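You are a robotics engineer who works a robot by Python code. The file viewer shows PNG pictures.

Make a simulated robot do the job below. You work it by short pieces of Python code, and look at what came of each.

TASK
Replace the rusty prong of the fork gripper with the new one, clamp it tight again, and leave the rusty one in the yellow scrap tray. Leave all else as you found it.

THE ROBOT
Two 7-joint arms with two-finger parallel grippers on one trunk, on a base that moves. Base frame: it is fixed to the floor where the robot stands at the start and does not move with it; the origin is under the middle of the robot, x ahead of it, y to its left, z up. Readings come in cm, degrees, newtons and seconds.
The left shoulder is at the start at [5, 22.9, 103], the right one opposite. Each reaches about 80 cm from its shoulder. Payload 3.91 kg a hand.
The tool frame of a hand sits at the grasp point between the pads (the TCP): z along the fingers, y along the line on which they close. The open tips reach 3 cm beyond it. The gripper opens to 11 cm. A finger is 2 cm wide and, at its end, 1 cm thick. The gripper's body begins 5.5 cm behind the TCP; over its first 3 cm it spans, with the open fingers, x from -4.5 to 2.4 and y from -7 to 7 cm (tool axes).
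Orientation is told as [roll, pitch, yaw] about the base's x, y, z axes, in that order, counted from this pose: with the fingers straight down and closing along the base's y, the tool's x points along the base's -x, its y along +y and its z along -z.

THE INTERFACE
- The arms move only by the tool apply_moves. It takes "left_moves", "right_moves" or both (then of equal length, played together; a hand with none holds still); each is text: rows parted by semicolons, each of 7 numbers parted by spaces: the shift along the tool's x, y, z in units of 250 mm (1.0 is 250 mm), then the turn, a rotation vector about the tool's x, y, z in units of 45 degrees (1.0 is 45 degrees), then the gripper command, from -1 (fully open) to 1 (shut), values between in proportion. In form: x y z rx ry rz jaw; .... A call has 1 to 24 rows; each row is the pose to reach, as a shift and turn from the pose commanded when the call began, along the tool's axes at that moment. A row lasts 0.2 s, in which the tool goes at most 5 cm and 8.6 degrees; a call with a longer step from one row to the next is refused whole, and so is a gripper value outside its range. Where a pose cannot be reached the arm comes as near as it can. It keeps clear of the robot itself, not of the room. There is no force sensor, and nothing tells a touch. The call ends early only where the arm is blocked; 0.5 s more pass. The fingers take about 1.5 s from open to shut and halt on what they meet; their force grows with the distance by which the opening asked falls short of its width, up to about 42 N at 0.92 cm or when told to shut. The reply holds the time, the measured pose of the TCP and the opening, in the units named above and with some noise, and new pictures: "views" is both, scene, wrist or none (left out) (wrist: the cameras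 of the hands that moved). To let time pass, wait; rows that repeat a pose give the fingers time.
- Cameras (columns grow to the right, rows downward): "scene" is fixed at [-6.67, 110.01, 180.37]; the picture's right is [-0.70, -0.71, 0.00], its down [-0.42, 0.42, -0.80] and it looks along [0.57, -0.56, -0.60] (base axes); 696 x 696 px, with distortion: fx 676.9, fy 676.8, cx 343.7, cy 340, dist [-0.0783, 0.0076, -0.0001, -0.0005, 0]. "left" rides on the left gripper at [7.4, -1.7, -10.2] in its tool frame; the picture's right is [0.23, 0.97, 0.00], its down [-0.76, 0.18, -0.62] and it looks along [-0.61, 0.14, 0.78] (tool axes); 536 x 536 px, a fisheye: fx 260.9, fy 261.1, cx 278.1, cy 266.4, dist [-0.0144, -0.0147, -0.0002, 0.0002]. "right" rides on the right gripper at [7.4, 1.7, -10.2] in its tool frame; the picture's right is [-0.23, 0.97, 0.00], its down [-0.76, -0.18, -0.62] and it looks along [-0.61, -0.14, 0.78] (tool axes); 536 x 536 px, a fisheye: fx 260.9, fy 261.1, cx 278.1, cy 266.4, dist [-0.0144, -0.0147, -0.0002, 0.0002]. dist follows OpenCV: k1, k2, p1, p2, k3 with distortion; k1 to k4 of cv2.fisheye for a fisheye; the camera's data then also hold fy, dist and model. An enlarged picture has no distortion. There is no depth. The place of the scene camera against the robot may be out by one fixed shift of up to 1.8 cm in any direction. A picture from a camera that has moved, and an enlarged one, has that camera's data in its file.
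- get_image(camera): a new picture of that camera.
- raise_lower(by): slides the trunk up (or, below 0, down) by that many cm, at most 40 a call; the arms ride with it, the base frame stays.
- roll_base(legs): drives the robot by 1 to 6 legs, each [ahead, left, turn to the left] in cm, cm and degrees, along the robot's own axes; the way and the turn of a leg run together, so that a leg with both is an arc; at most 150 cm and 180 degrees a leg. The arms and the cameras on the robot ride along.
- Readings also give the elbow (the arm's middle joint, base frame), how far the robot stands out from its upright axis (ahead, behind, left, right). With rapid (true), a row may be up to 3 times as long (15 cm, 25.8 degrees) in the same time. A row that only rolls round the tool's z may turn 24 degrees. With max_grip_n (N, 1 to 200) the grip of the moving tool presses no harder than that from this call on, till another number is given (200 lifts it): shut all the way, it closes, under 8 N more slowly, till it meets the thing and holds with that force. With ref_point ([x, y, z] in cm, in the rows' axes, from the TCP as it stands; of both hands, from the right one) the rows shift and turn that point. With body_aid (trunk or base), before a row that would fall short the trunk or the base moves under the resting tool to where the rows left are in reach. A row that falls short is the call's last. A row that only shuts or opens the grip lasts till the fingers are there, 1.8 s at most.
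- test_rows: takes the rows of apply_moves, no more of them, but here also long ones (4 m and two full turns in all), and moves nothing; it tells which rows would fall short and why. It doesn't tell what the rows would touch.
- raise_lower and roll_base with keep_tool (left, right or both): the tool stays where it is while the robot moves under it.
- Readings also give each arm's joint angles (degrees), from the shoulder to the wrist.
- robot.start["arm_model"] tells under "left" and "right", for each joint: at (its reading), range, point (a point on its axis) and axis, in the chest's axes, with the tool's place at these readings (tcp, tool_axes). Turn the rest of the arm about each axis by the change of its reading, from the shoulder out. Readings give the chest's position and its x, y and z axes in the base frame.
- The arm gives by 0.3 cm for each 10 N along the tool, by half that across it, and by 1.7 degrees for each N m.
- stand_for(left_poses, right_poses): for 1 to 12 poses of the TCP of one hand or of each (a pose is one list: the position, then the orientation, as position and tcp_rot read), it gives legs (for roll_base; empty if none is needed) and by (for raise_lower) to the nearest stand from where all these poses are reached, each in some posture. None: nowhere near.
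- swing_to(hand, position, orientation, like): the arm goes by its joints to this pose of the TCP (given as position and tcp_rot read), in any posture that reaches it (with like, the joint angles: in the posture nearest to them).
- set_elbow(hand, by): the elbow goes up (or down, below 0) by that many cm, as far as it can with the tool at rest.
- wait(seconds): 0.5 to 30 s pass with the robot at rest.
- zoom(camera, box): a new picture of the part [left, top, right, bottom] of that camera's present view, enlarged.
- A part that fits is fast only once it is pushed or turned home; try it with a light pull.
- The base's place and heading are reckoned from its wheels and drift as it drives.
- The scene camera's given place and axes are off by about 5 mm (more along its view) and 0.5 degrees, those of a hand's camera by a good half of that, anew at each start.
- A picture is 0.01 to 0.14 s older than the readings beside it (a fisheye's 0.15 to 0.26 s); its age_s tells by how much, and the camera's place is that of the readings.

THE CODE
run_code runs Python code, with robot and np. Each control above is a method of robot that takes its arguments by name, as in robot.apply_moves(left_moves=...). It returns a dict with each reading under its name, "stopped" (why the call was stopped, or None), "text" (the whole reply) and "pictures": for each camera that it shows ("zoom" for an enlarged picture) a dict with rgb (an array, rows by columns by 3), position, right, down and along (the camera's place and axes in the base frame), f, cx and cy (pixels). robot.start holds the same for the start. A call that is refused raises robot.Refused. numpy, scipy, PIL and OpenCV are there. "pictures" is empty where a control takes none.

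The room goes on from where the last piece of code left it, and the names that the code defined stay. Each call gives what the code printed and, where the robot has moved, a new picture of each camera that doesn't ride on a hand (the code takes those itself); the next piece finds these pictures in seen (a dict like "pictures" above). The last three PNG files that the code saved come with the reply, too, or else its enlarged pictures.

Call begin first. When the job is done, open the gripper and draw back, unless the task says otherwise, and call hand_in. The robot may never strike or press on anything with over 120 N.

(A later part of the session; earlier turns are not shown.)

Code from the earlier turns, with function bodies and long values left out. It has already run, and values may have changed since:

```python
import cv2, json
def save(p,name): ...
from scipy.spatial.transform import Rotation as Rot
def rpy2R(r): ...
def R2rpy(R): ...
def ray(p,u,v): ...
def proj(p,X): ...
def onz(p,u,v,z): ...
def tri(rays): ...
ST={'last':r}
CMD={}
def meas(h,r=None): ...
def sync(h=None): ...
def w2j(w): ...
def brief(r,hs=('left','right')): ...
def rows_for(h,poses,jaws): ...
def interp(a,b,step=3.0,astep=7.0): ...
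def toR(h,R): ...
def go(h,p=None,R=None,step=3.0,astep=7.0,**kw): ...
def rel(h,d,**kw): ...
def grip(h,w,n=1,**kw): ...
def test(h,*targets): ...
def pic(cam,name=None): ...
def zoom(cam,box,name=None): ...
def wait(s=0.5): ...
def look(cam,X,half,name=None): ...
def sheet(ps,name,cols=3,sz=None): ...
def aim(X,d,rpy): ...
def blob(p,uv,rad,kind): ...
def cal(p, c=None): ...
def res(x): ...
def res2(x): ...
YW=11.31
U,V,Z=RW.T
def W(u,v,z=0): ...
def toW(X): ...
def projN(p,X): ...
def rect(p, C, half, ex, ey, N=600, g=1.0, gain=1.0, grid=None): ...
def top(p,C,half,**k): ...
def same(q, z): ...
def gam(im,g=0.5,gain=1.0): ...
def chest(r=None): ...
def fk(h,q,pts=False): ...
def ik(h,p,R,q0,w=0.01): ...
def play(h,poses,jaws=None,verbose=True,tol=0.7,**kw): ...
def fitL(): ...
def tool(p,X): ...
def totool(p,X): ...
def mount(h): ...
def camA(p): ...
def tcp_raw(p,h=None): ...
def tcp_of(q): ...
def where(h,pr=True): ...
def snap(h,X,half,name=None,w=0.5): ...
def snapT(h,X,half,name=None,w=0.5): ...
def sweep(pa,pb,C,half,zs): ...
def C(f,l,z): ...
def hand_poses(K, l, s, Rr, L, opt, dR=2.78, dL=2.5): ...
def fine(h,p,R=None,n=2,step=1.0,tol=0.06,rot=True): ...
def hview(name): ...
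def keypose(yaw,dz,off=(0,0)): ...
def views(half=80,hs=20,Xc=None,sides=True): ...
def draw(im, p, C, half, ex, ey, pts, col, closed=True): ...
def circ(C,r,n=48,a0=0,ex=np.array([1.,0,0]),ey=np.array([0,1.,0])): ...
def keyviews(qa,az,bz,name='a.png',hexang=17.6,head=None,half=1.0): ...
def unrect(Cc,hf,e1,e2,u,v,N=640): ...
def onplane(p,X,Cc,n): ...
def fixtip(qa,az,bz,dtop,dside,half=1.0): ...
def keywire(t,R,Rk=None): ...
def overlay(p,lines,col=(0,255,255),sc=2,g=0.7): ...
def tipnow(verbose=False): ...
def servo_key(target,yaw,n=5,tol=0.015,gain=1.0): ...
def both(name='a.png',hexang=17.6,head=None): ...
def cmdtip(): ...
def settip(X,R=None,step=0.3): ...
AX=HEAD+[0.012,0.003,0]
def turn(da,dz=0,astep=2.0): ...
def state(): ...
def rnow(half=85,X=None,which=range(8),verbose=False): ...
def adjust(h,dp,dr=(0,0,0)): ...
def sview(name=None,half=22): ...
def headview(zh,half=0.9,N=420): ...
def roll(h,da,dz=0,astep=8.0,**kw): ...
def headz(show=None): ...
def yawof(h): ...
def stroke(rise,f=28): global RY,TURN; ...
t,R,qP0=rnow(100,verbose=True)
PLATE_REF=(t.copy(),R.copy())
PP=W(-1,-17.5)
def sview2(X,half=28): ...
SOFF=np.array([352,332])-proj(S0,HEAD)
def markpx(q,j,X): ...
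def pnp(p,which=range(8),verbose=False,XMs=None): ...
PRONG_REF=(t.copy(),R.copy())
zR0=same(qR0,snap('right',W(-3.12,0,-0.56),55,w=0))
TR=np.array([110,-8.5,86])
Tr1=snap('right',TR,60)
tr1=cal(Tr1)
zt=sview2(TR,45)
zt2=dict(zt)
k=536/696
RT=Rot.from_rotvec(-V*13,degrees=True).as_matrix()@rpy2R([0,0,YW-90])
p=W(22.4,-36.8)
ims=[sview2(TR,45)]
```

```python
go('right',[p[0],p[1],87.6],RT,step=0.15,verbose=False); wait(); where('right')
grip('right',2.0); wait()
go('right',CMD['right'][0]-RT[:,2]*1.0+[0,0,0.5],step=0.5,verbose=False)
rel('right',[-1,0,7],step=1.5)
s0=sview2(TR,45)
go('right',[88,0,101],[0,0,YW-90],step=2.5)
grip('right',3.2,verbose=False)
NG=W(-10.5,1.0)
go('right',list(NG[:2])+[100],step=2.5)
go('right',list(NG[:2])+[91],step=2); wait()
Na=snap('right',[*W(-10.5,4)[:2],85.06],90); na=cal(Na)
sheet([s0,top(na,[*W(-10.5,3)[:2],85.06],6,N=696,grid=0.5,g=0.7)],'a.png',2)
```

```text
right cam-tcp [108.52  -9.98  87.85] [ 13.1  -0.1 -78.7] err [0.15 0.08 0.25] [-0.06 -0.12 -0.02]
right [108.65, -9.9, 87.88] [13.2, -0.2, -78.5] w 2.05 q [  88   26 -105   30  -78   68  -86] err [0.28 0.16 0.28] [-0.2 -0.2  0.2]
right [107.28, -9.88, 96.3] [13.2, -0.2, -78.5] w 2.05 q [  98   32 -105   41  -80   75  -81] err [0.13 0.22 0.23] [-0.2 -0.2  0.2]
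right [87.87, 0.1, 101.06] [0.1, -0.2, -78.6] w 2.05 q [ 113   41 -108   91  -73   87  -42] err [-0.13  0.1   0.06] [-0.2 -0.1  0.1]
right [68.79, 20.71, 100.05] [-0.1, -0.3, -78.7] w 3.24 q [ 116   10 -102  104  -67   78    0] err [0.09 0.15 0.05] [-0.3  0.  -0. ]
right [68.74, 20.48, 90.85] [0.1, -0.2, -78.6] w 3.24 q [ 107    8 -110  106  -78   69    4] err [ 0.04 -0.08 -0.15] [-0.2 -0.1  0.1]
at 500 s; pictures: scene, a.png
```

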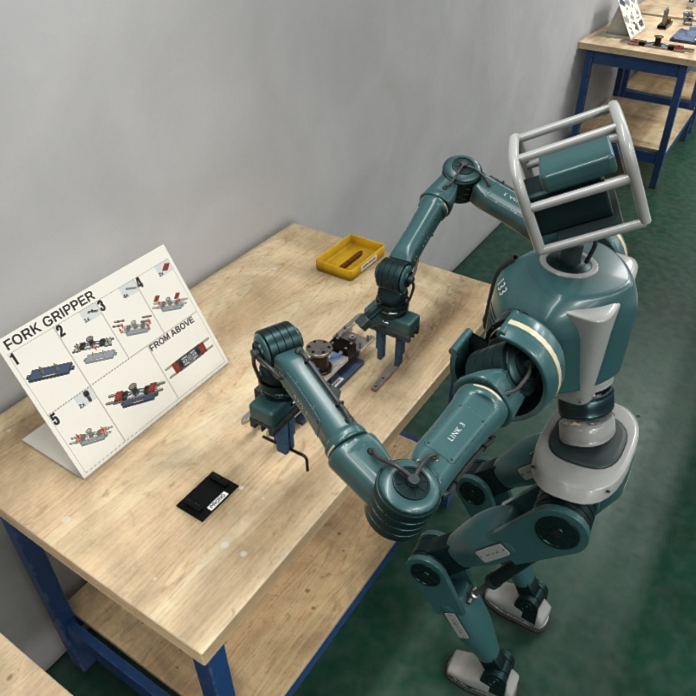

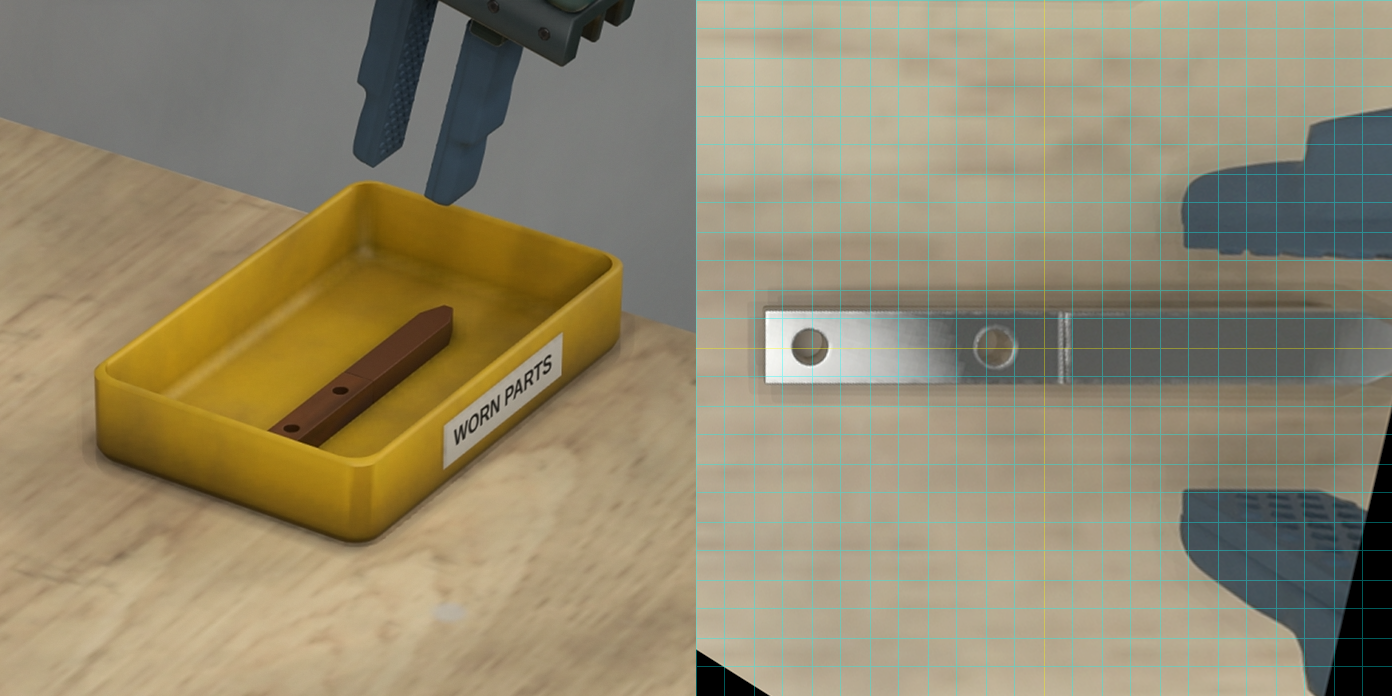

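```python
NG=W(-10.48,0.73)
go('right',list(NG[:2])+[88],step=1,verbose=False)
go('right',list(NG[:2])+[87.28],step=0.3); wait(); where('right')
grip('right',1.7,verbose=False)
grip('right',0,max_grip_n=30); wait()
rel('right',[0,0,1.5],step=0.4,verbose=False); rel('right',[0,0,7],step=1.5)
tgt=PRONG_REF[0]
go('right',[tgt[0],tgt[1],95.5],step=1.5)
go('right',[tgt[0],tgt[1],94.3],step=0.5); wait()
t,R,q=rnow(110,W(0,1),which=[2,3,4,5,6,7],verbose=True); print(toW(t),R2rpy(R))
zN=same(q,snap('right',t+R@[4.6,0,2.2],55,w=0))
def intool(p,zt=2.21,N=640,**k):
    t,R=tcp_of(p); return rect(p,t+R@[4.5,0,zt],3,-R[:,0],-R[:,1],N=N,**k)
sheet([intool(zR0,grid=0.5,g=0.7),intool(zN,grid=0.5,g=0.7)],'a.png',2)
```

```text
right [68.85, 20.41, 87.34] [0.0, -0.2, -78.6] w 3.24 q [ 104    7 -114  105  -82   65    5] err [0.08 0.12 0.06] [-0.2 -0.   0.1]
right cam-tcp [68.94 20.21 87.32] [  0.   -0.1 -78.7] err [ 0.17 -0.08  0.04] [-0.1  -0.06 -0.03]
right [68.86, 20.4, 87.36] [0.0, -0.2, -78.6] w 1.22 q [ 104    7 -114  105  -82   65    5] err [0.09 0.11 0.08] [-0.2 -0.   0.1]
right [68.85, 20.44, 95.7] [0.0, -0.2, -78.6] w 1.22 q [ 111   10 -106  106  -73   74    2] err [ 0.08  0.15 -0.08] [-0.2 -0.   0.1]
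right [77.13, 16.33, 95.43] [0.0, -0.2, -78.6] w 1.22 q [ 110   18 -109   99  -73   76  -14] err [ 0.09 -0.08 -0.07] [-0.2 -0.   0.1]
right [77.16, 16.49, 94.26] [0.0, -0.2, -78.6] w 1.22 q [ 109   18 -110   99  -74   75  -13] err [ 0.12  0.08 -0.04] [-0.2 -0.   0.1]
pnp [3, 4, 5, 6, 7] [-0.022 -0.04   0.296  0.022 -0.001 -0.058] res 0.99
[-3.071 -4.835  3.907] [ -0.121  -0.081 -78.709]
at 510 s; pictures: scene, a.png
```

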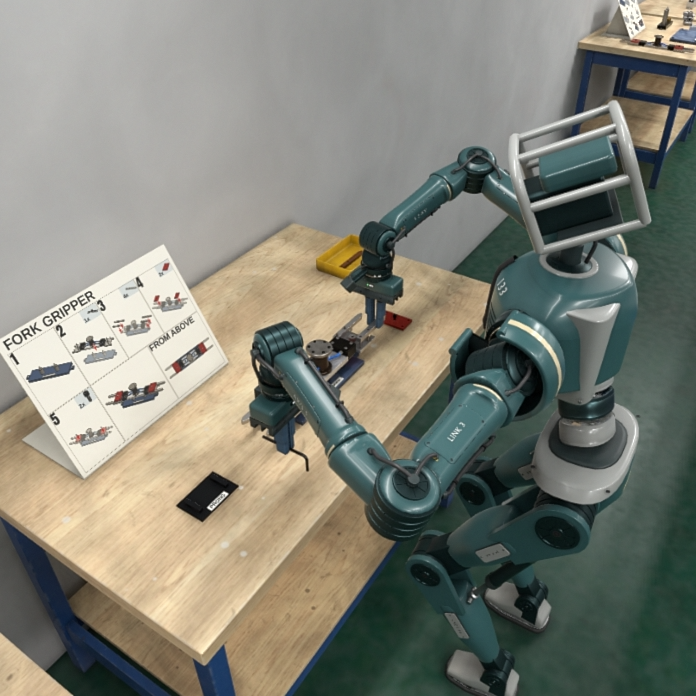

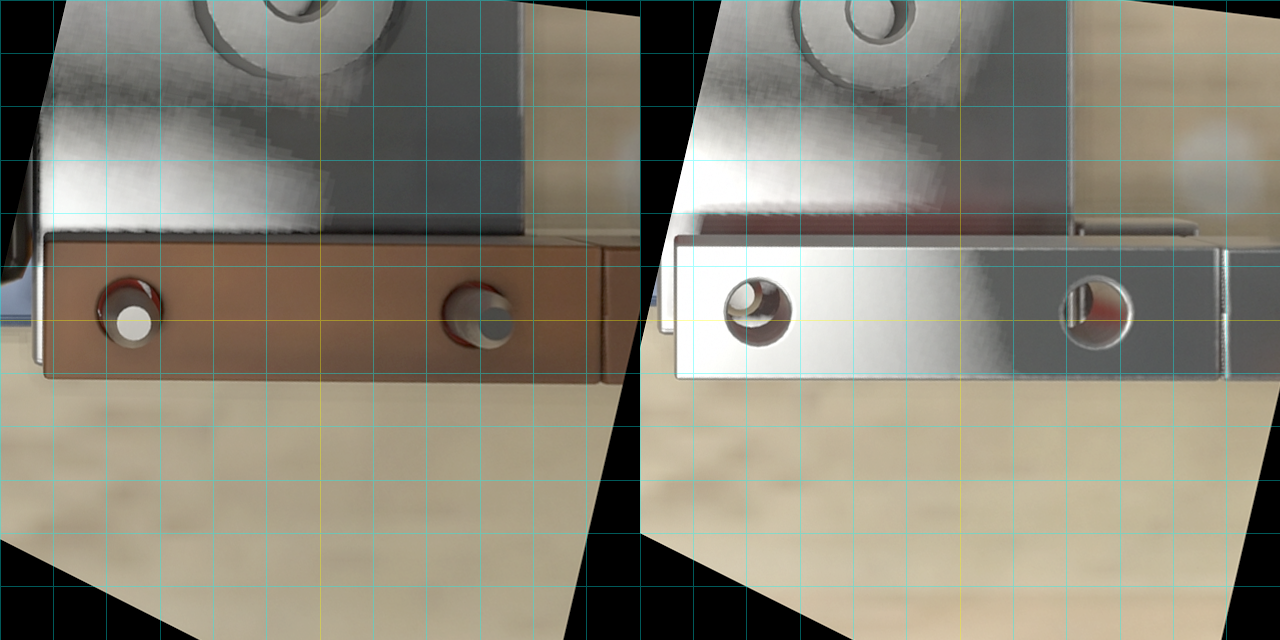

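```python
NT=W(-3.16,-4.76)
def corr(gain=0.7,which=[1,2,3,4,5,6,7]):
    t,R,q=rnow(110,W(0,1),which=which); e=NT-t; e[2]=0; print('tcp W',toW(t).round(3),'z',t[2].round(2),'cmd z',CMD['right'][0][2].round(2),R2rpy(R).round(2),'n',q['n']); return e*gain,t,q
e,t,q=corr(which=[2,3,4,5,6,7])
go('right',CMD['right'][0]+e+[0,0,-0.35],step=0.2,verbose=False); wait(); e,t,q=corr(which=[2,3,4,5,6,7]); ims=[sview(half=28)]
go('right',CMD['right'][0]+e+[0,0,-0.45],step=0.1,verbose=False); wait(); e,t,q=corr(which=[2,3,4,5,6,7]); ims.append(sview(half=28))
zN=same(q,snap('right',t+R@[4.6,0,2.2],55,w=0)); ims.append(intool(zN,2.37,N=696,grid=0.5,g=0.7))
sheet(ims,'a.png',3,sz=540)
```

```text
tcp W [-3.076 -4.827  3.889] z 94.14 cmd z 94.3 [ -0.12  -0.09 -78.74] n 4
tcp W [-3.05  -4.677  3.619] z 93.87 cmd z 93.95 [ -0.1   -0.2  -78.81] n 4
tcp W [-3.138 -4.717  3.267] z 93.52 cmd z 93.5 [ -0.12  -0.13 -78.69] n 4
at 513 s; pictures: scene, a.png
```

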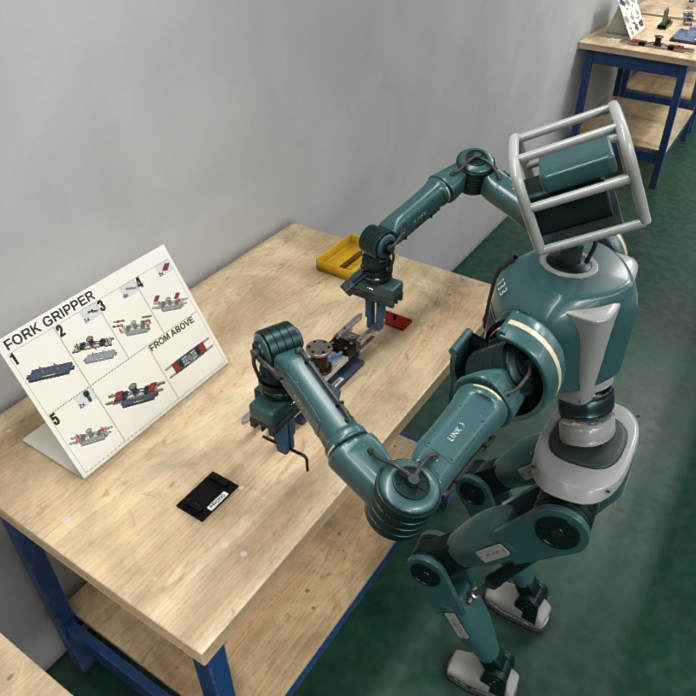

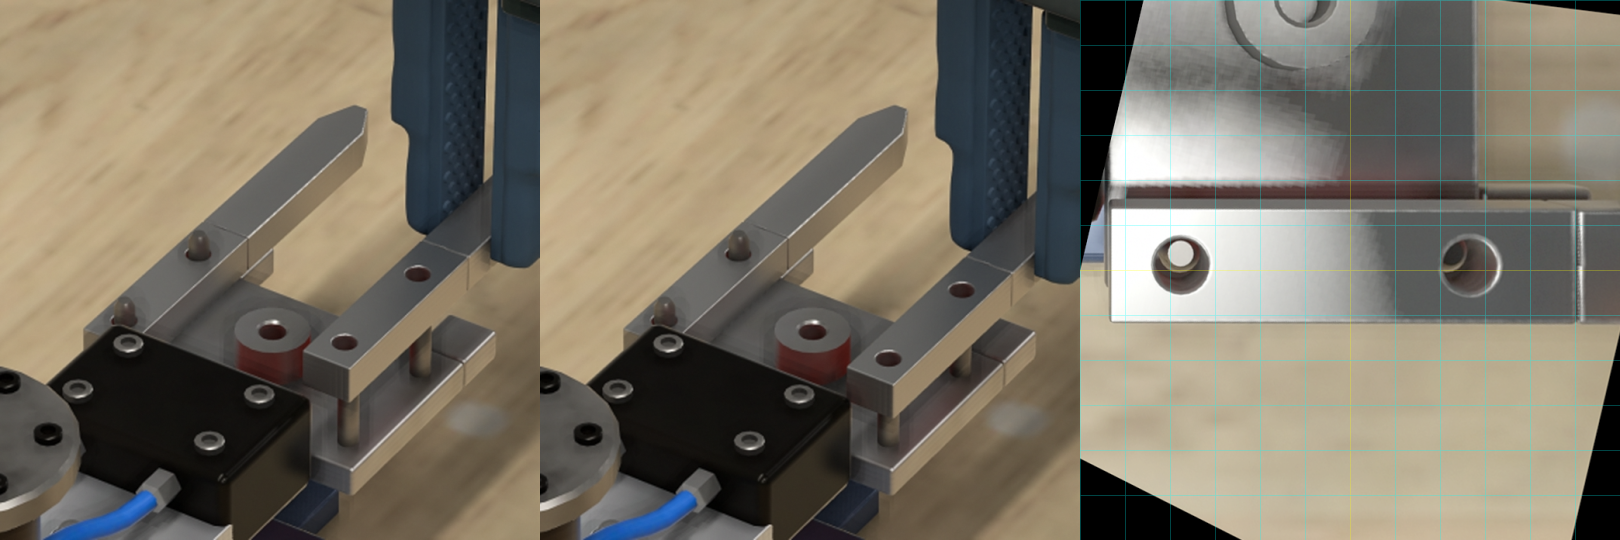

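```python
ims=[]
for z in (93.1,92.6,92.2,92.0,91.88):
    go('right',[CMD['right'][0][0]+e[0]*0.5,CMD['right'][0][1]+e[1]*0.5,z],step=0.1,verbose=False); wait(); e,t,q=corr(which=[4,5,6,7] if z>92.5 else [0,1,4,5,6,7])
    if z in (92.6,91.88): ims.append(sview(half=28))
    if t[2]-z>0.25: ims.append(sview(half=28)); break
zN=same(q,snap('right',t+R@[4.6,0,2.2],55,w=0)); ims.append(intool(zN,2.37,N=696,grid=0.5,g=0.7))
sheet(ims,'a.png',3,sz=540)
```

```text
tcp W [-3.173 -4.791  2.761] z 93.01 cmd z 93.1 [ -0.    -0.09 -78.72] n 4
pnp [5, 6, 7] [ 0.041 -0.084  0.043  0.005  0.093 -0.042] res 0.52
tcp W [-3.198 -4.788  2.325] z 92.58 cmd z 92.6 [  0.08  -0.12 -78.79] n 3
tcp W [-3.125 -4.816  1.945] z 92.2 cmd z 92.2 [ -0.16  -0.01 -78.44] n 6
tcp W [-3.128 -4.797  1.858] z 92.11 cmd z 92.0 [ -0.16  -0.19 -78.59] n 5
tcp W [-3.152 -4.776  1.874] z 92.13 cmd z 91.88 [ -0.1   -0.17 -78.61] n 5
at 521 s; pictures: scene, a.png
```

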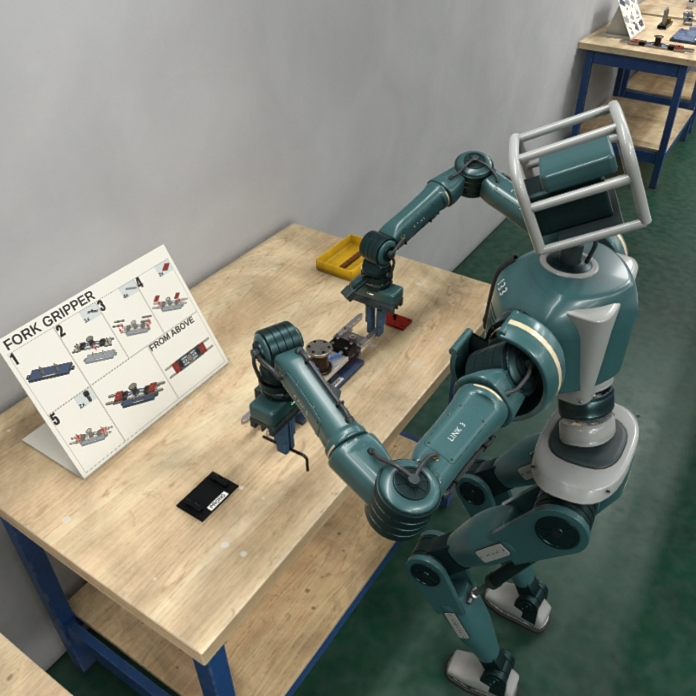

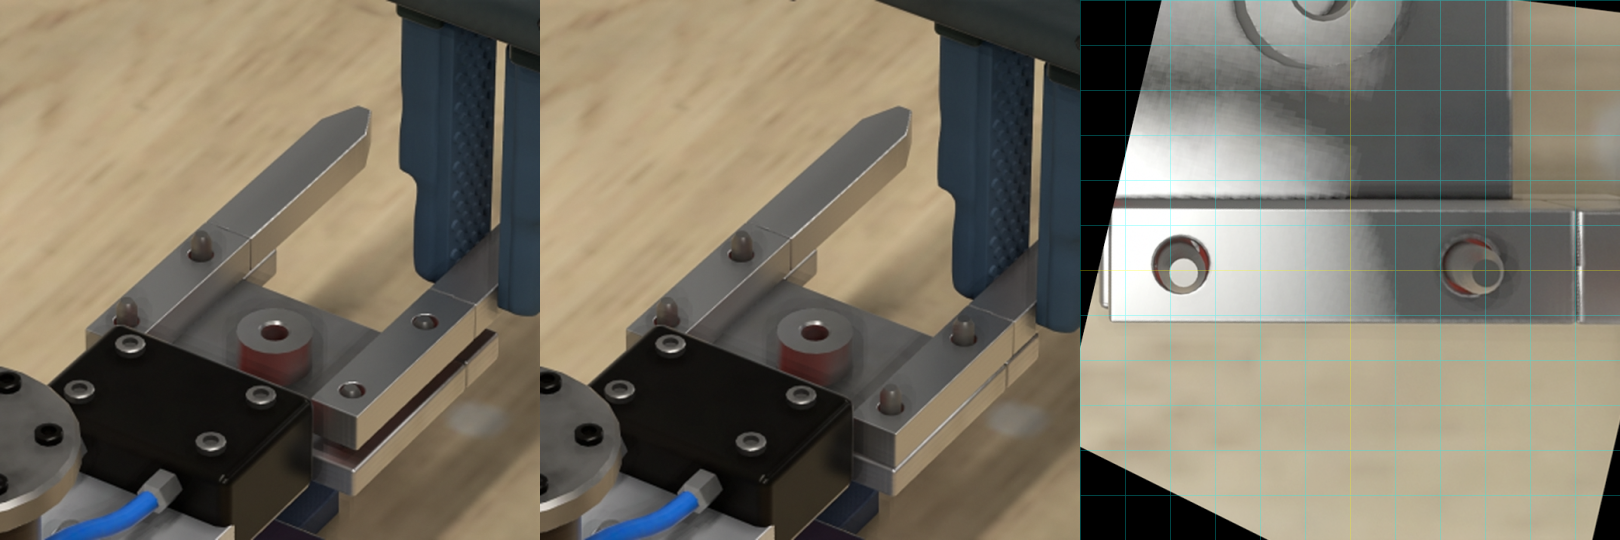

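```python
rel('right',[0,0,0.15],verbose=False)
grip('right',3.0); wait()
rel('right',[0,0,5],step=1); s0=sview(half=34)
grip('right',9.2,verbose=False)
PC=np.array([81.55,4.33,84.7])
go('right',[PC[0],PC[1],97],step=2)
go('right',[PC[0],PC[1],90],step=1.5); wait()
Pa=snap('right',PC,90); pa=cal(Pa); print(pa['tcp'][0])
sheet([s0,top(pa,PC,5,N=696,grid=0.5,g=0.7)],'a.png',2)
```

```text
right [76.73, 16.25, 92.05] [0.0, -0.1, -78.7] w 3.06 q [ 106   18 -111  100  -76   72  -12] err [-0.16 -0.15  0.02] [-0.1 -0.  -0. ]
right [76.82, 16.58, 97.12] [0.1, -0.1, -78.7] w 3.06 q [ 111   18 -107   99  -72   78  -13] err [-0.07  0.18  0.09] [-0.1 -0.1 -0. ]
right [81.54, 4.36, 97.17] [0.0, 0.0, -78.7] w 9.18 q [ 113   39 -112  105  -74   79  -28] err [-0.01  0.03  0.17] [ 0. -0. -0.]
right [81.78, 4.36, 90.15] [0.0, -0.1, -78.7] w 9.18 q [ 106   38 -115  105  -82   72  -26] err [0.23 0.03 0.15] [-0.1 -0.  -0. ]
[81.64   4.286 90.105]
at 529 s; pictures: scene, a.png
```

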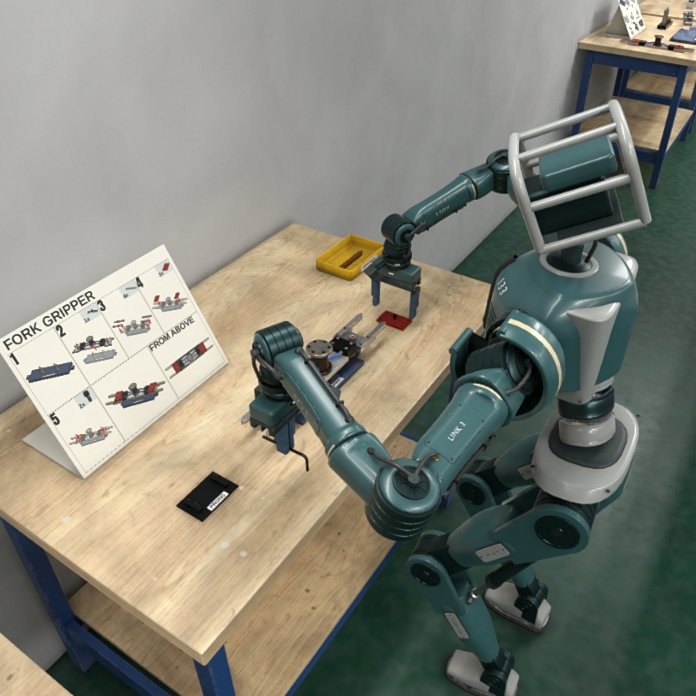

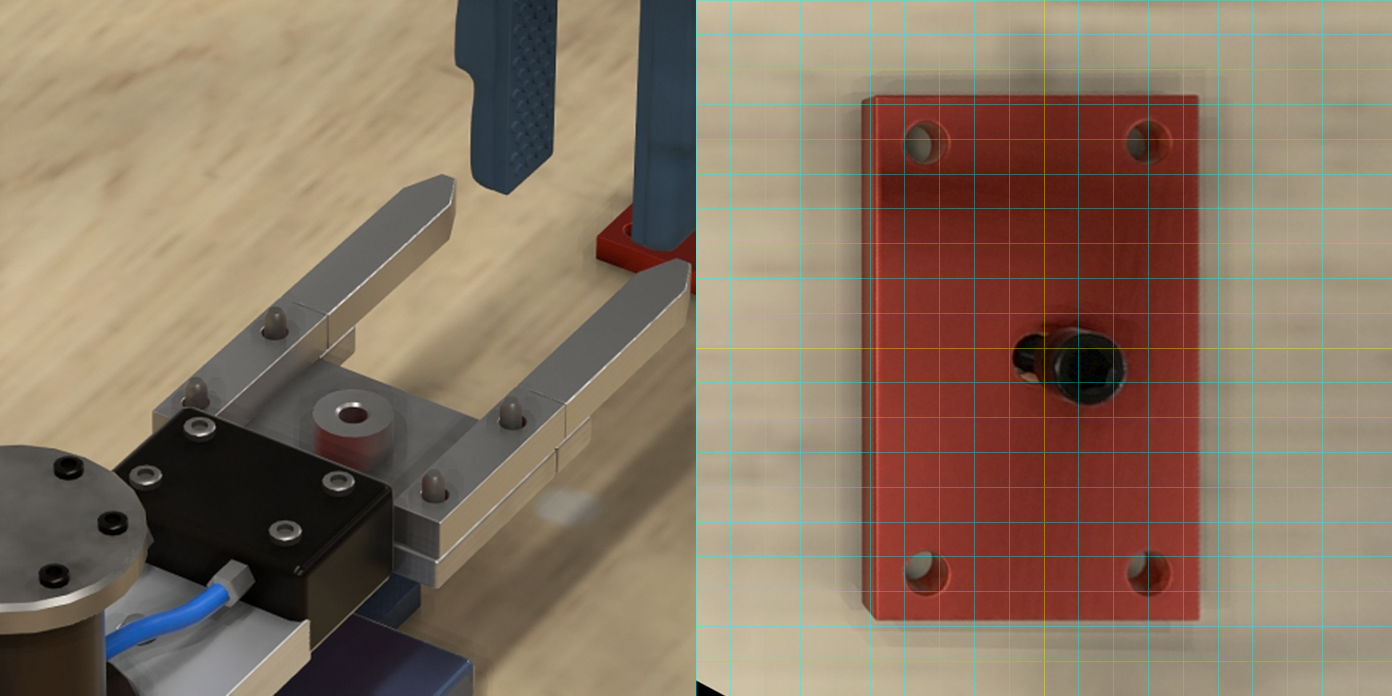

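```python
G=PC+U*(-0.2)
go('right',[G[0],G[1],88],step=0.8,verbose=False)
go('right',[G[0],G[1],87.12],step=0.3); wait(); where('right')
grip('right',8.0,verbose=False); grip('right',0,max_grip_n=22); wait()
rel('right',[0,0,1.2],step=0.15,verbose=False); wait(); s0=sview2([PP[0],PP[1],85.5])
rel('right',[0,0,8],step=1.2)
tgt=PLATE_REF[0]
go('right',[tgt[0],tgt[1],96.3],step=1.5)
go('right',[tgt[0],tgt[1],94.4],step=0.5); wait()
t,R,q=rnow(100,which=[4,5,6,7],verbose=True); print(toW(t),R2rpy(R), toW(PLATE_REF[0]))
def intoolP(p,zt=2.52,N=640,**k):
    t,R=tcp_of(p); return rect(p,t+R@[0,0,zt],4,-R[:,0],-R[:,1],N=N,**k)
sheet([intoolP(qP0,grid=0.5,g=0.7),intoolP(q,grid=0.5,g=0.7),cv2.resize(s0['rgb'],(640,640)),cv2.resize(sview(half=28)['rgb'],(640,640))],'a.png',2)
```

```text
right [81.39, 4.4, 87.31] [0.1, -0.1, -78.7] w 9.18 q [ 103   37 -118  105  -84   69  -24] err [0.04 0.11 0.19] [-0.1 -0.1 -0. ]
right cam-tcp [81.37  4.37 87.3 ] [  0.1  -0.  -78.8] err [0.01 0.08 0.18] [-0.01 -0.06 -0.16]
right [81.44, 4.36, 87.32] [0.1, -0.1, -78.7] w 7.56 q [ 103   37 -118  105  -84   69  -25] err [0.09 0.07 0.2 ] [-0.1 -0.1 -0. ]
right [81.49, 4.45, 96.58] [0.1, -0.1, -78.7] w 7.56 q [ 112   39 -111  105  -76   79  -27] err [0.14 0.16 0.26] [-0.1 -0.1 -0. ]
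right [78.98, 21.8, 96.2] [0.0, -0.1, -78.7] w 7.56 q [ 108    8 -107   84  -71   78  -18] err [-0.13  0.18 -0.1 ] [-0.1 -0.  -0. ]
right [79.19, 21.7, 94.42] [0.0, -0.1, -78.7] w 7.56 q [ 106    8 -108   84  -72   76  -17] err [0.08 0.08 0.02] [-0.1 -0.  -0. ]
pnp [5] [ 0.115  0.05   0.046 -0.032  0.039  0.012] res 0.03
[0.119 0.039 4.225] [  0.011  -0.092 -78.731] [-0.077  0.005  2.639]
at 542 s; pictures: scene, a.png
```

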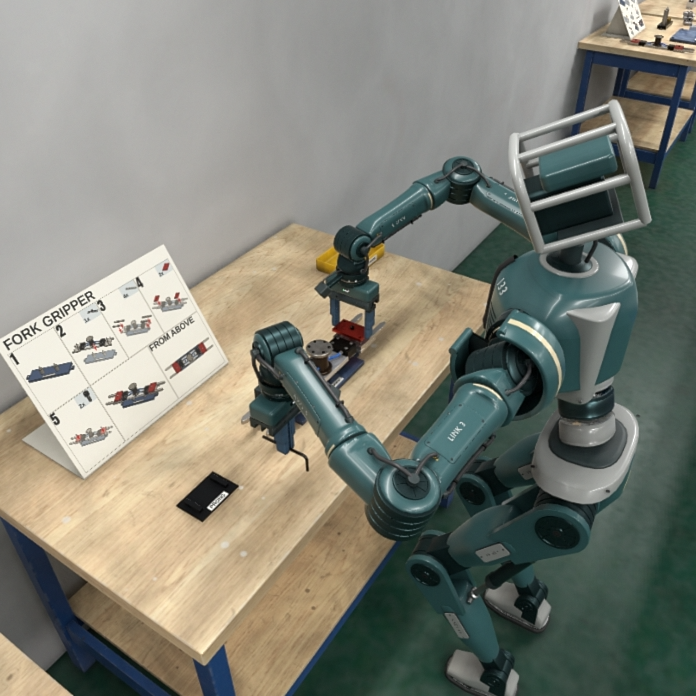

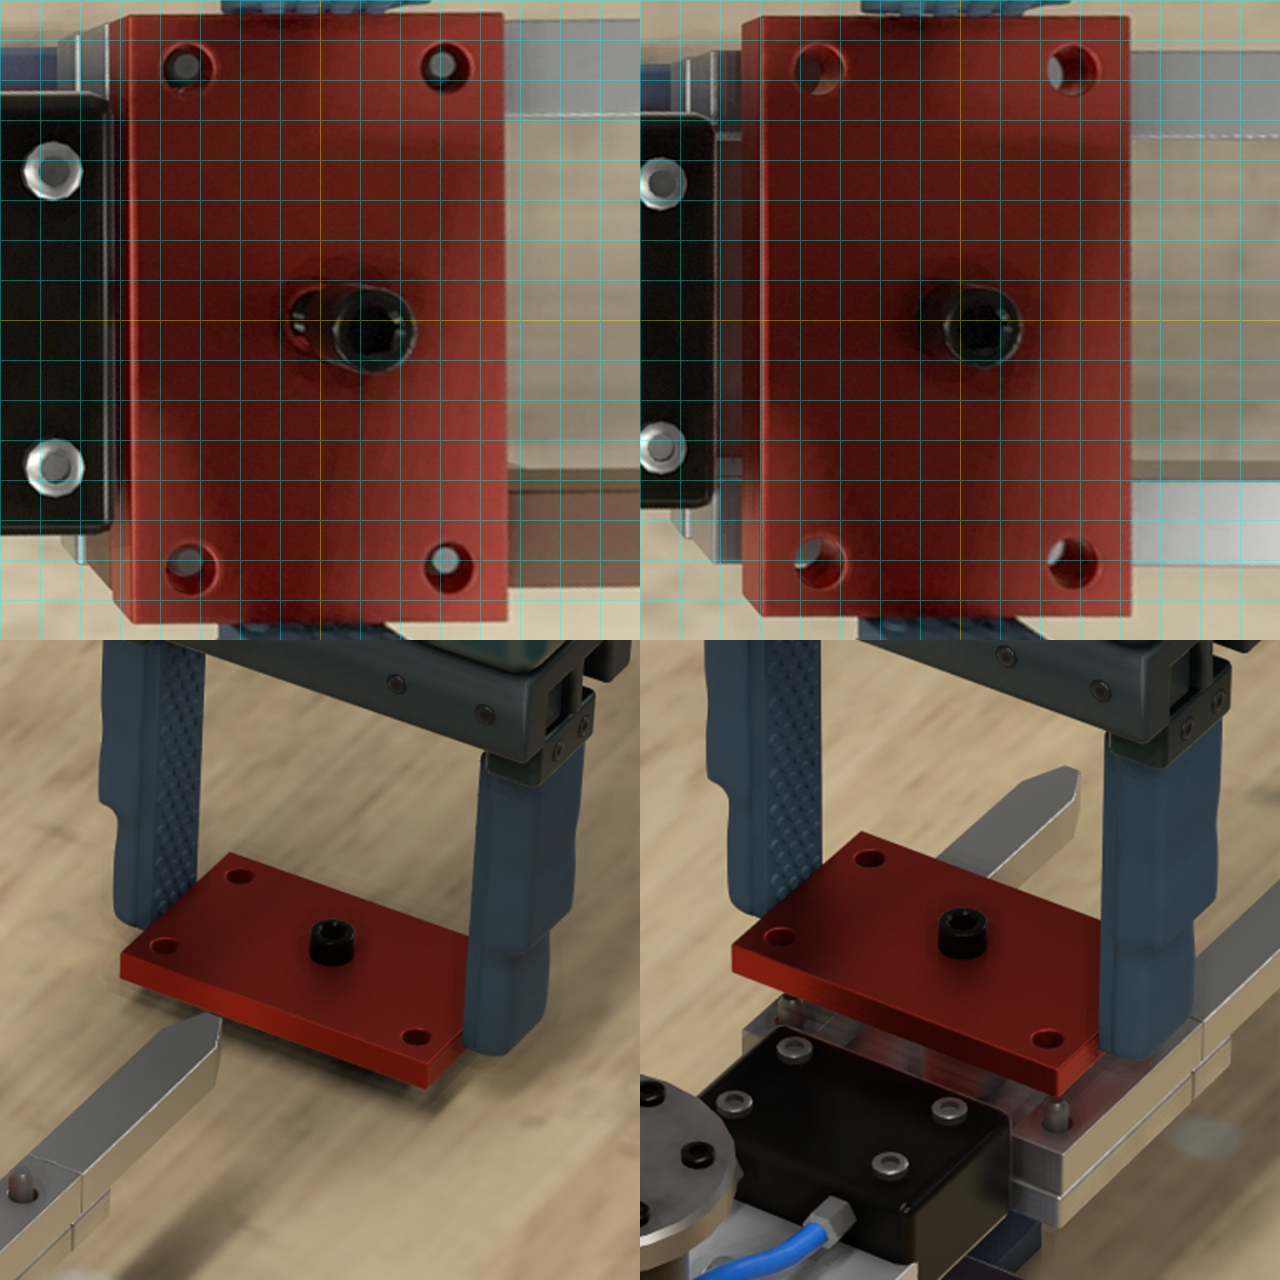

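```python
def markpx(q,j,X):
    hf=0.6; N=73; sc=N/2/hf
    uv=projN(q,circ(X,0.45,8))
    if uv.min()<0 or uv.max()>q['rgb'].shape[0]-1: return None
    im=rect(q,X,hf,-V,-U,N=N)
    c=blob({'rgb':im},[36,36],(0.24 if j<4 else 0.54)*sc,'pin' if j<4 else 'w')
    if c is None or np.linalg.norm(c-36)>0.15*sc: return None
    return proj(q,X+(-V*(c[0]-36)-U*(c[1]-36))/sc)
NT=W(-0.024,-0.072)
def corr(gain=0.7,which=[4,5,6,7]):
    t,R,q=rnow(105,W(0,2),which=which); e=NT-t; e[2]=0; print('tcp W',toW(t).round(3),'z',t[2].round(2),'cmd z',CMD['right'][0][2].round(2),R2rpy(R).round(2),'n',q['n']); return e*gain,t,q
e,t,q=corr(0.9)
for z in (94.0,93.8):
    go('right',[CMD['right'][0][0]+e[0],CMD['right'][0][1]+e[1],z],step=0.1,verbose=False); wait(); e,t,q=corr()
sheet([intoolP(q,2.68,N=696,grid=0.5,g=0.7),sview(half=28)],'a.png',2)
```

```text
pnp [4, 5, 7] [ 0.109  0.032  0.074 -0.018  0.068 -0.024] res 0.22
tcp W [0.119 0.038 4.189] z 94.44 cmd z 94.4 [  0.01  -0.08 -78.68] n 3
pnp [4, 5, 7] [ 0.018 -0.129 -0.068  0.061  0.04  -0.058] res 0.28
tcp W [-0.106 -0.131  3.718] z 93.97 cmd z 94.0 [  0.    -0.06 -78.69] n 3
pnp [4, 5, 7] [ 0.094 -0.049  0.022  0.028  0.078 -0.05 ] res 0.41
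tcp W [-0.029 -0.094  3.616] z 93.87 cmd z 93.8 [  0.1   -0.06 -78.69] n 3
at 545 s; pictures: scene, a.png
```

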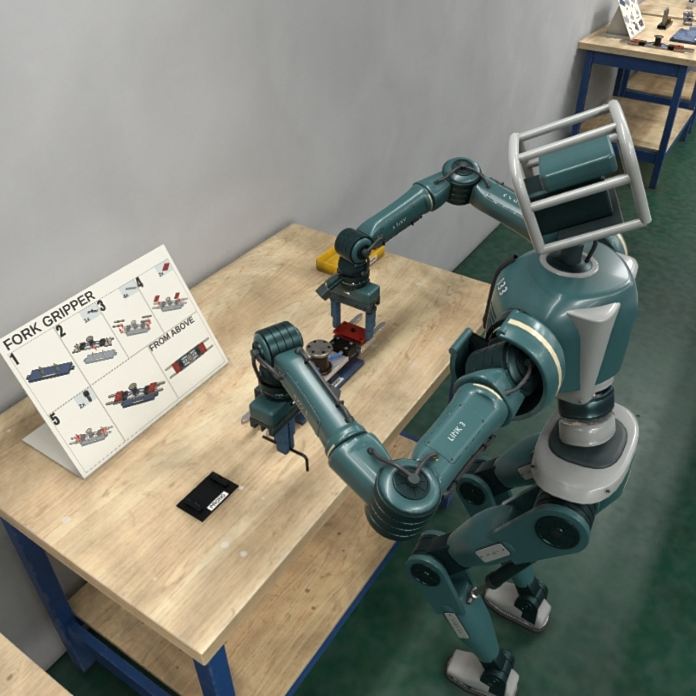

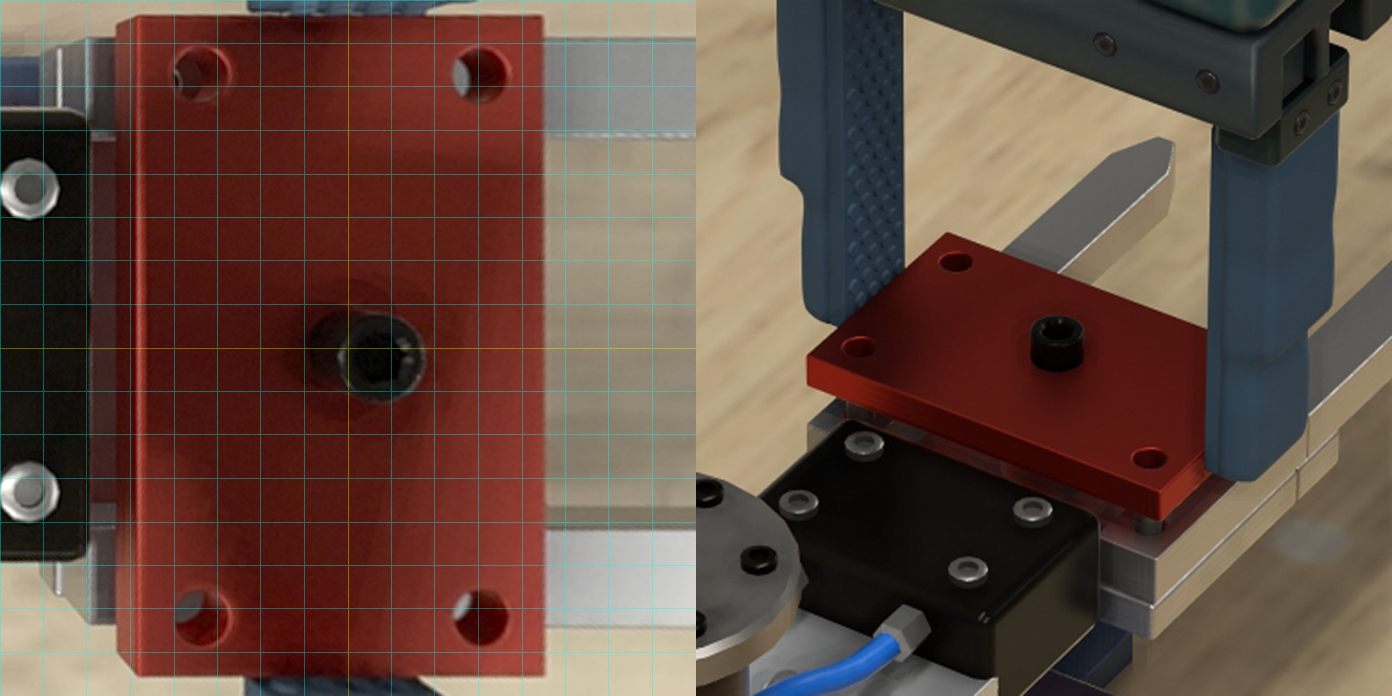

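```python
ims=[]
for z in (93.45,93.15,92.95,92.85):
    go('right',[CMD['right'][0][0]+e[0]*0.5,CMD['right'][0][1]+e[1]*0.5,z],step=0.08,verbose=False); wait(); e,t,q=corr()
    if t[2]-z>0.25: break
sheet([intoolP(q,2.68,N=696,grid=0.5,g=0.7),sview(half=28)],'a.png',2)
```

```text
pnp [4, 5, 7] [ 0.081 -0.052 -0.08   0.047  0.05  -0.031] res 0.33
tcp W [ 0.009 -0.038  3.148] z 93.4 cmd z 93.45 [  0.01  -0.07 -78.76] n 3
pnp [4, 5, 7] [ 0.09  -0.052  0.072  0.022  0.059 -0.025] res 0.42
tcp W [-0.023 -0.002  2.979] z 93.23 cmd z 93.15 [  0.14  -0.18 -78.75] n 3
pnp [4, 5, 7] [ 0.011 -0.048  0.071  0.022  0.037 -0.051] res 0.53
tcp W [-0.036 -0.073  2.85 ] z 93.1 cmd z 92.95 [  0.11  -0.08 -78.77] n 3
pnp [4, 5, 7] [ 0.01  -0.052  0.067  0.023  0.038 -0.055] res 0.43
tcp W [-0.036 -0.067  2.85 ] z 93.1 cmd z 92.85 [  0.11  -0.08 -78.77] n 3
at 551 s; pictures: scene, a.png
```

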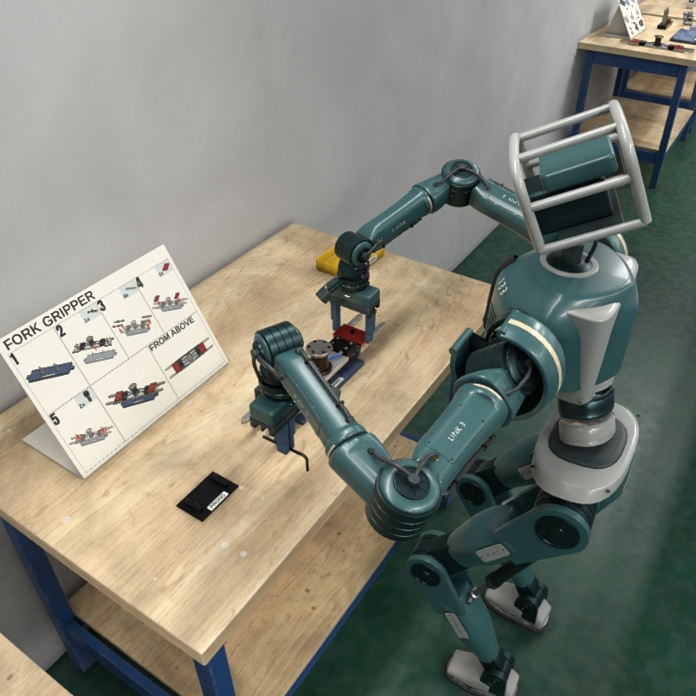

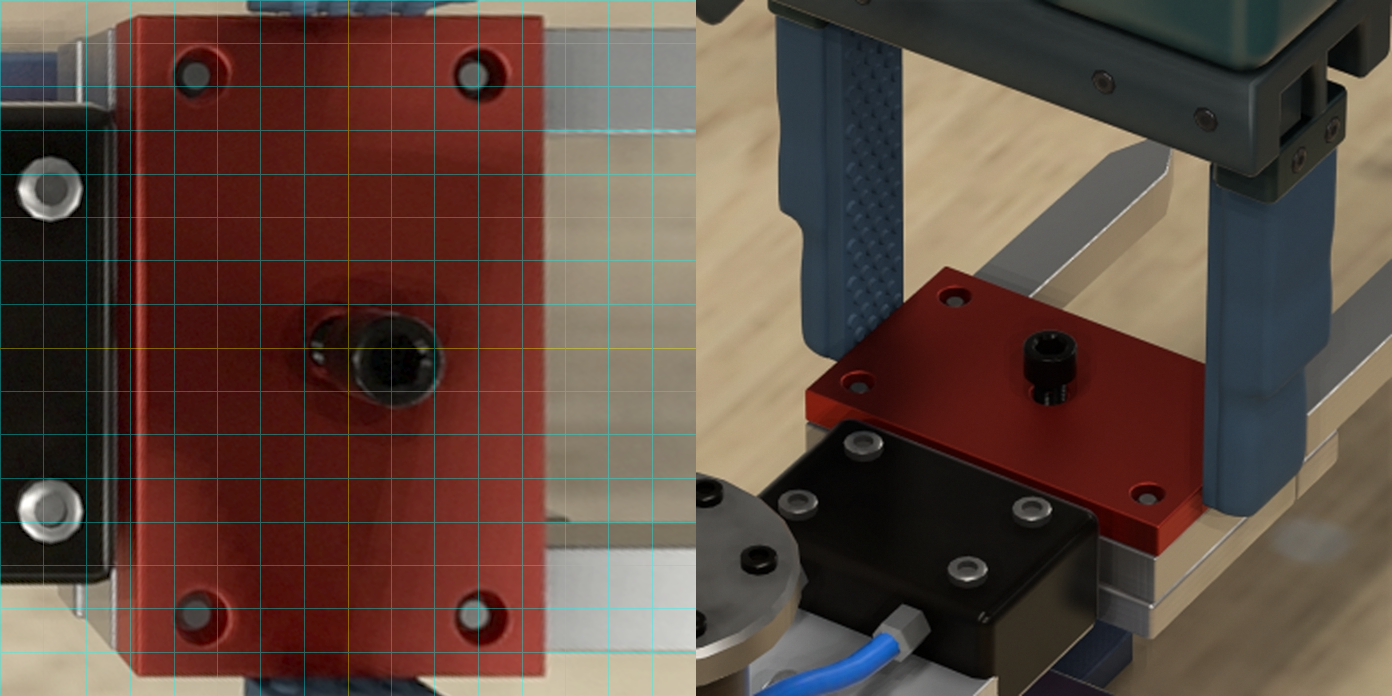

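```python
rel('right',[0,0,0.17],verbose=False)
grip('right',9.2); wait()
go('right',list(AX[:2])+[96],step=0.8,verbose=False)
grip('right',1.8,verbose=False)
go('right',list(AX[:2])+[94.0],[0,0,-80],step=0.4); wait()
zt,im,t=headz(); print('head',zt,(t-[AX[0],AX[1],0]).round(3)); IMS=[im]; LOG=[(0,zt)]; TIN=0
def stroke_in(da=300,dz=-0.083,press=0.0,f=25):
    global TIN
    roll('right',130,astep=8.4,verbose=False)
    grip('right',0,max_grip_n=f,verbose=False)
    if press: rel('right',[0,0,-press],verbose=False)
    r=roll('right',-da,dz=dz,astep=8.4,verbose=False); w=r['right_gripper_width']; TIN+=da
    grip('right',1.8,verbose=False)
    roll('right',da-130,dz=press,astep=8.4,verbose=False); wait()
    zt,im,t=headz(); LOG.append((TIN,zt)); IMS.append(im); print('turned',TIN,'head top',zt,'w',w,'tcp-ax',(t-[AX[0],AX[1],0]).round(2))
stroke_in(press=0.08)
sheet(IMS+[cv2.resize(sview()['rgb'],(420,420))],'a.png',3)
```

```text
right [79.07, 21.57, 93.02] [0.1, -0.1, -78.6] w 9.18 q [ 105    9 -109   86  -74   75  -16] err [0.02 0.05 0.  ] [-0.1 -0.1  0.1]
right [79.22, 21.6, 93.97] [0.1, -0.2, -79.6] w 1.82 q [ 106    8 -108   85  -73   76  -16] err [ 0.02 -0.04 -0.03] [-0.2 -0.1  0.4]
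head 91.495 [ 0.055 -0.069 94.008]
turned 300 head top 91.415 w 0.86 tcp-ax [-0.03 -0.   93.93]
at 577 s; pictures: scene, a.png
```

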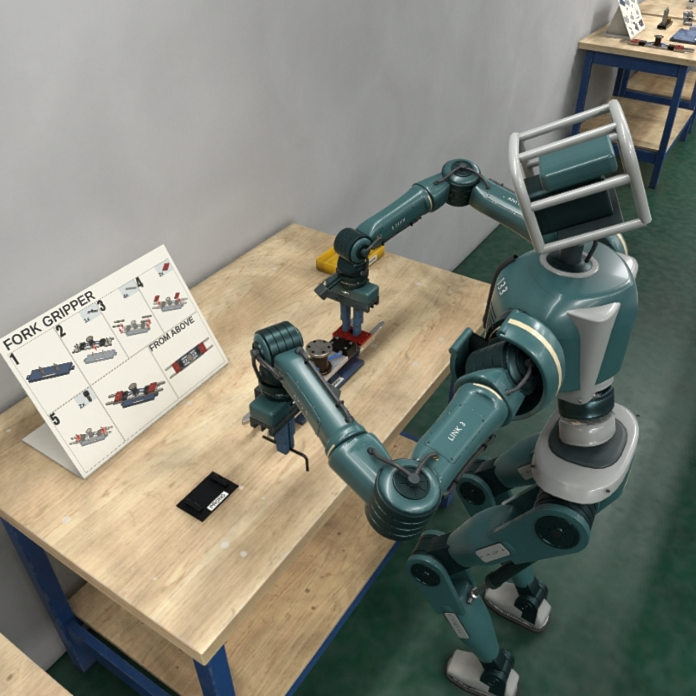

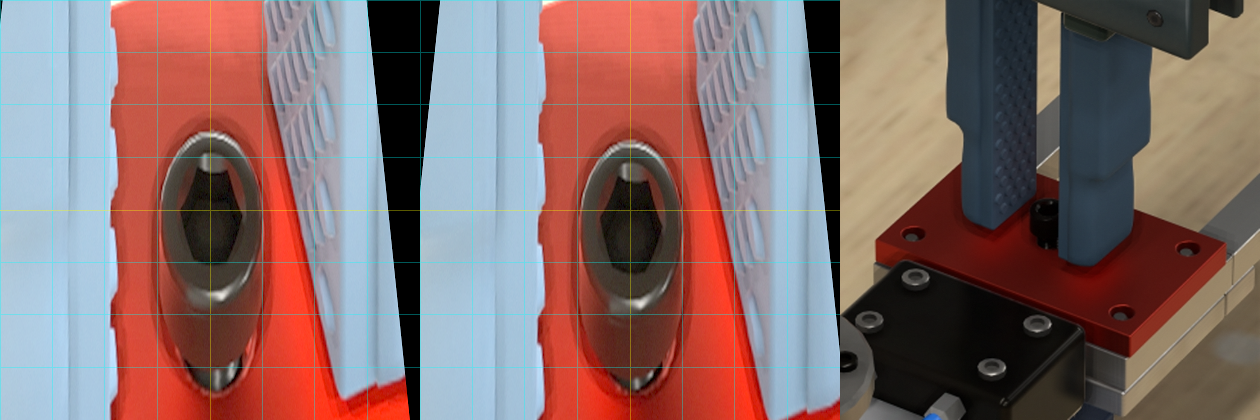

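```python
for i in range(4):
    stroke_in(press=0.03,dz=-0.075)
    if LOG[-2][1]-LOG[-1][1]<0.035: break
print(CMD['right'][0])
sheet(IMS[-4:]+[cv2.resize(sview()['rgb'],(420,420)),headview(LOG[-1][1])],'a.png',3)
```

```text
turned 600 head top 91.325 w 0.83 tcp-ax [-0.13 -0.04 93.8 ]
turned 900 head top 91.24 w 0.84 tcp-ax [-0.06 -0.15 93.77]
turned 1200 head top 91.165 w 0.83 tcp-ax [ 0.03  0.01 93.61]
turned 1500 head top 91.07 w 0.84 tcp-ax [-0.07  0.01 93.71]
[79.201 21.637 93.617]
at 652 s; pictures: scene, a.png
```

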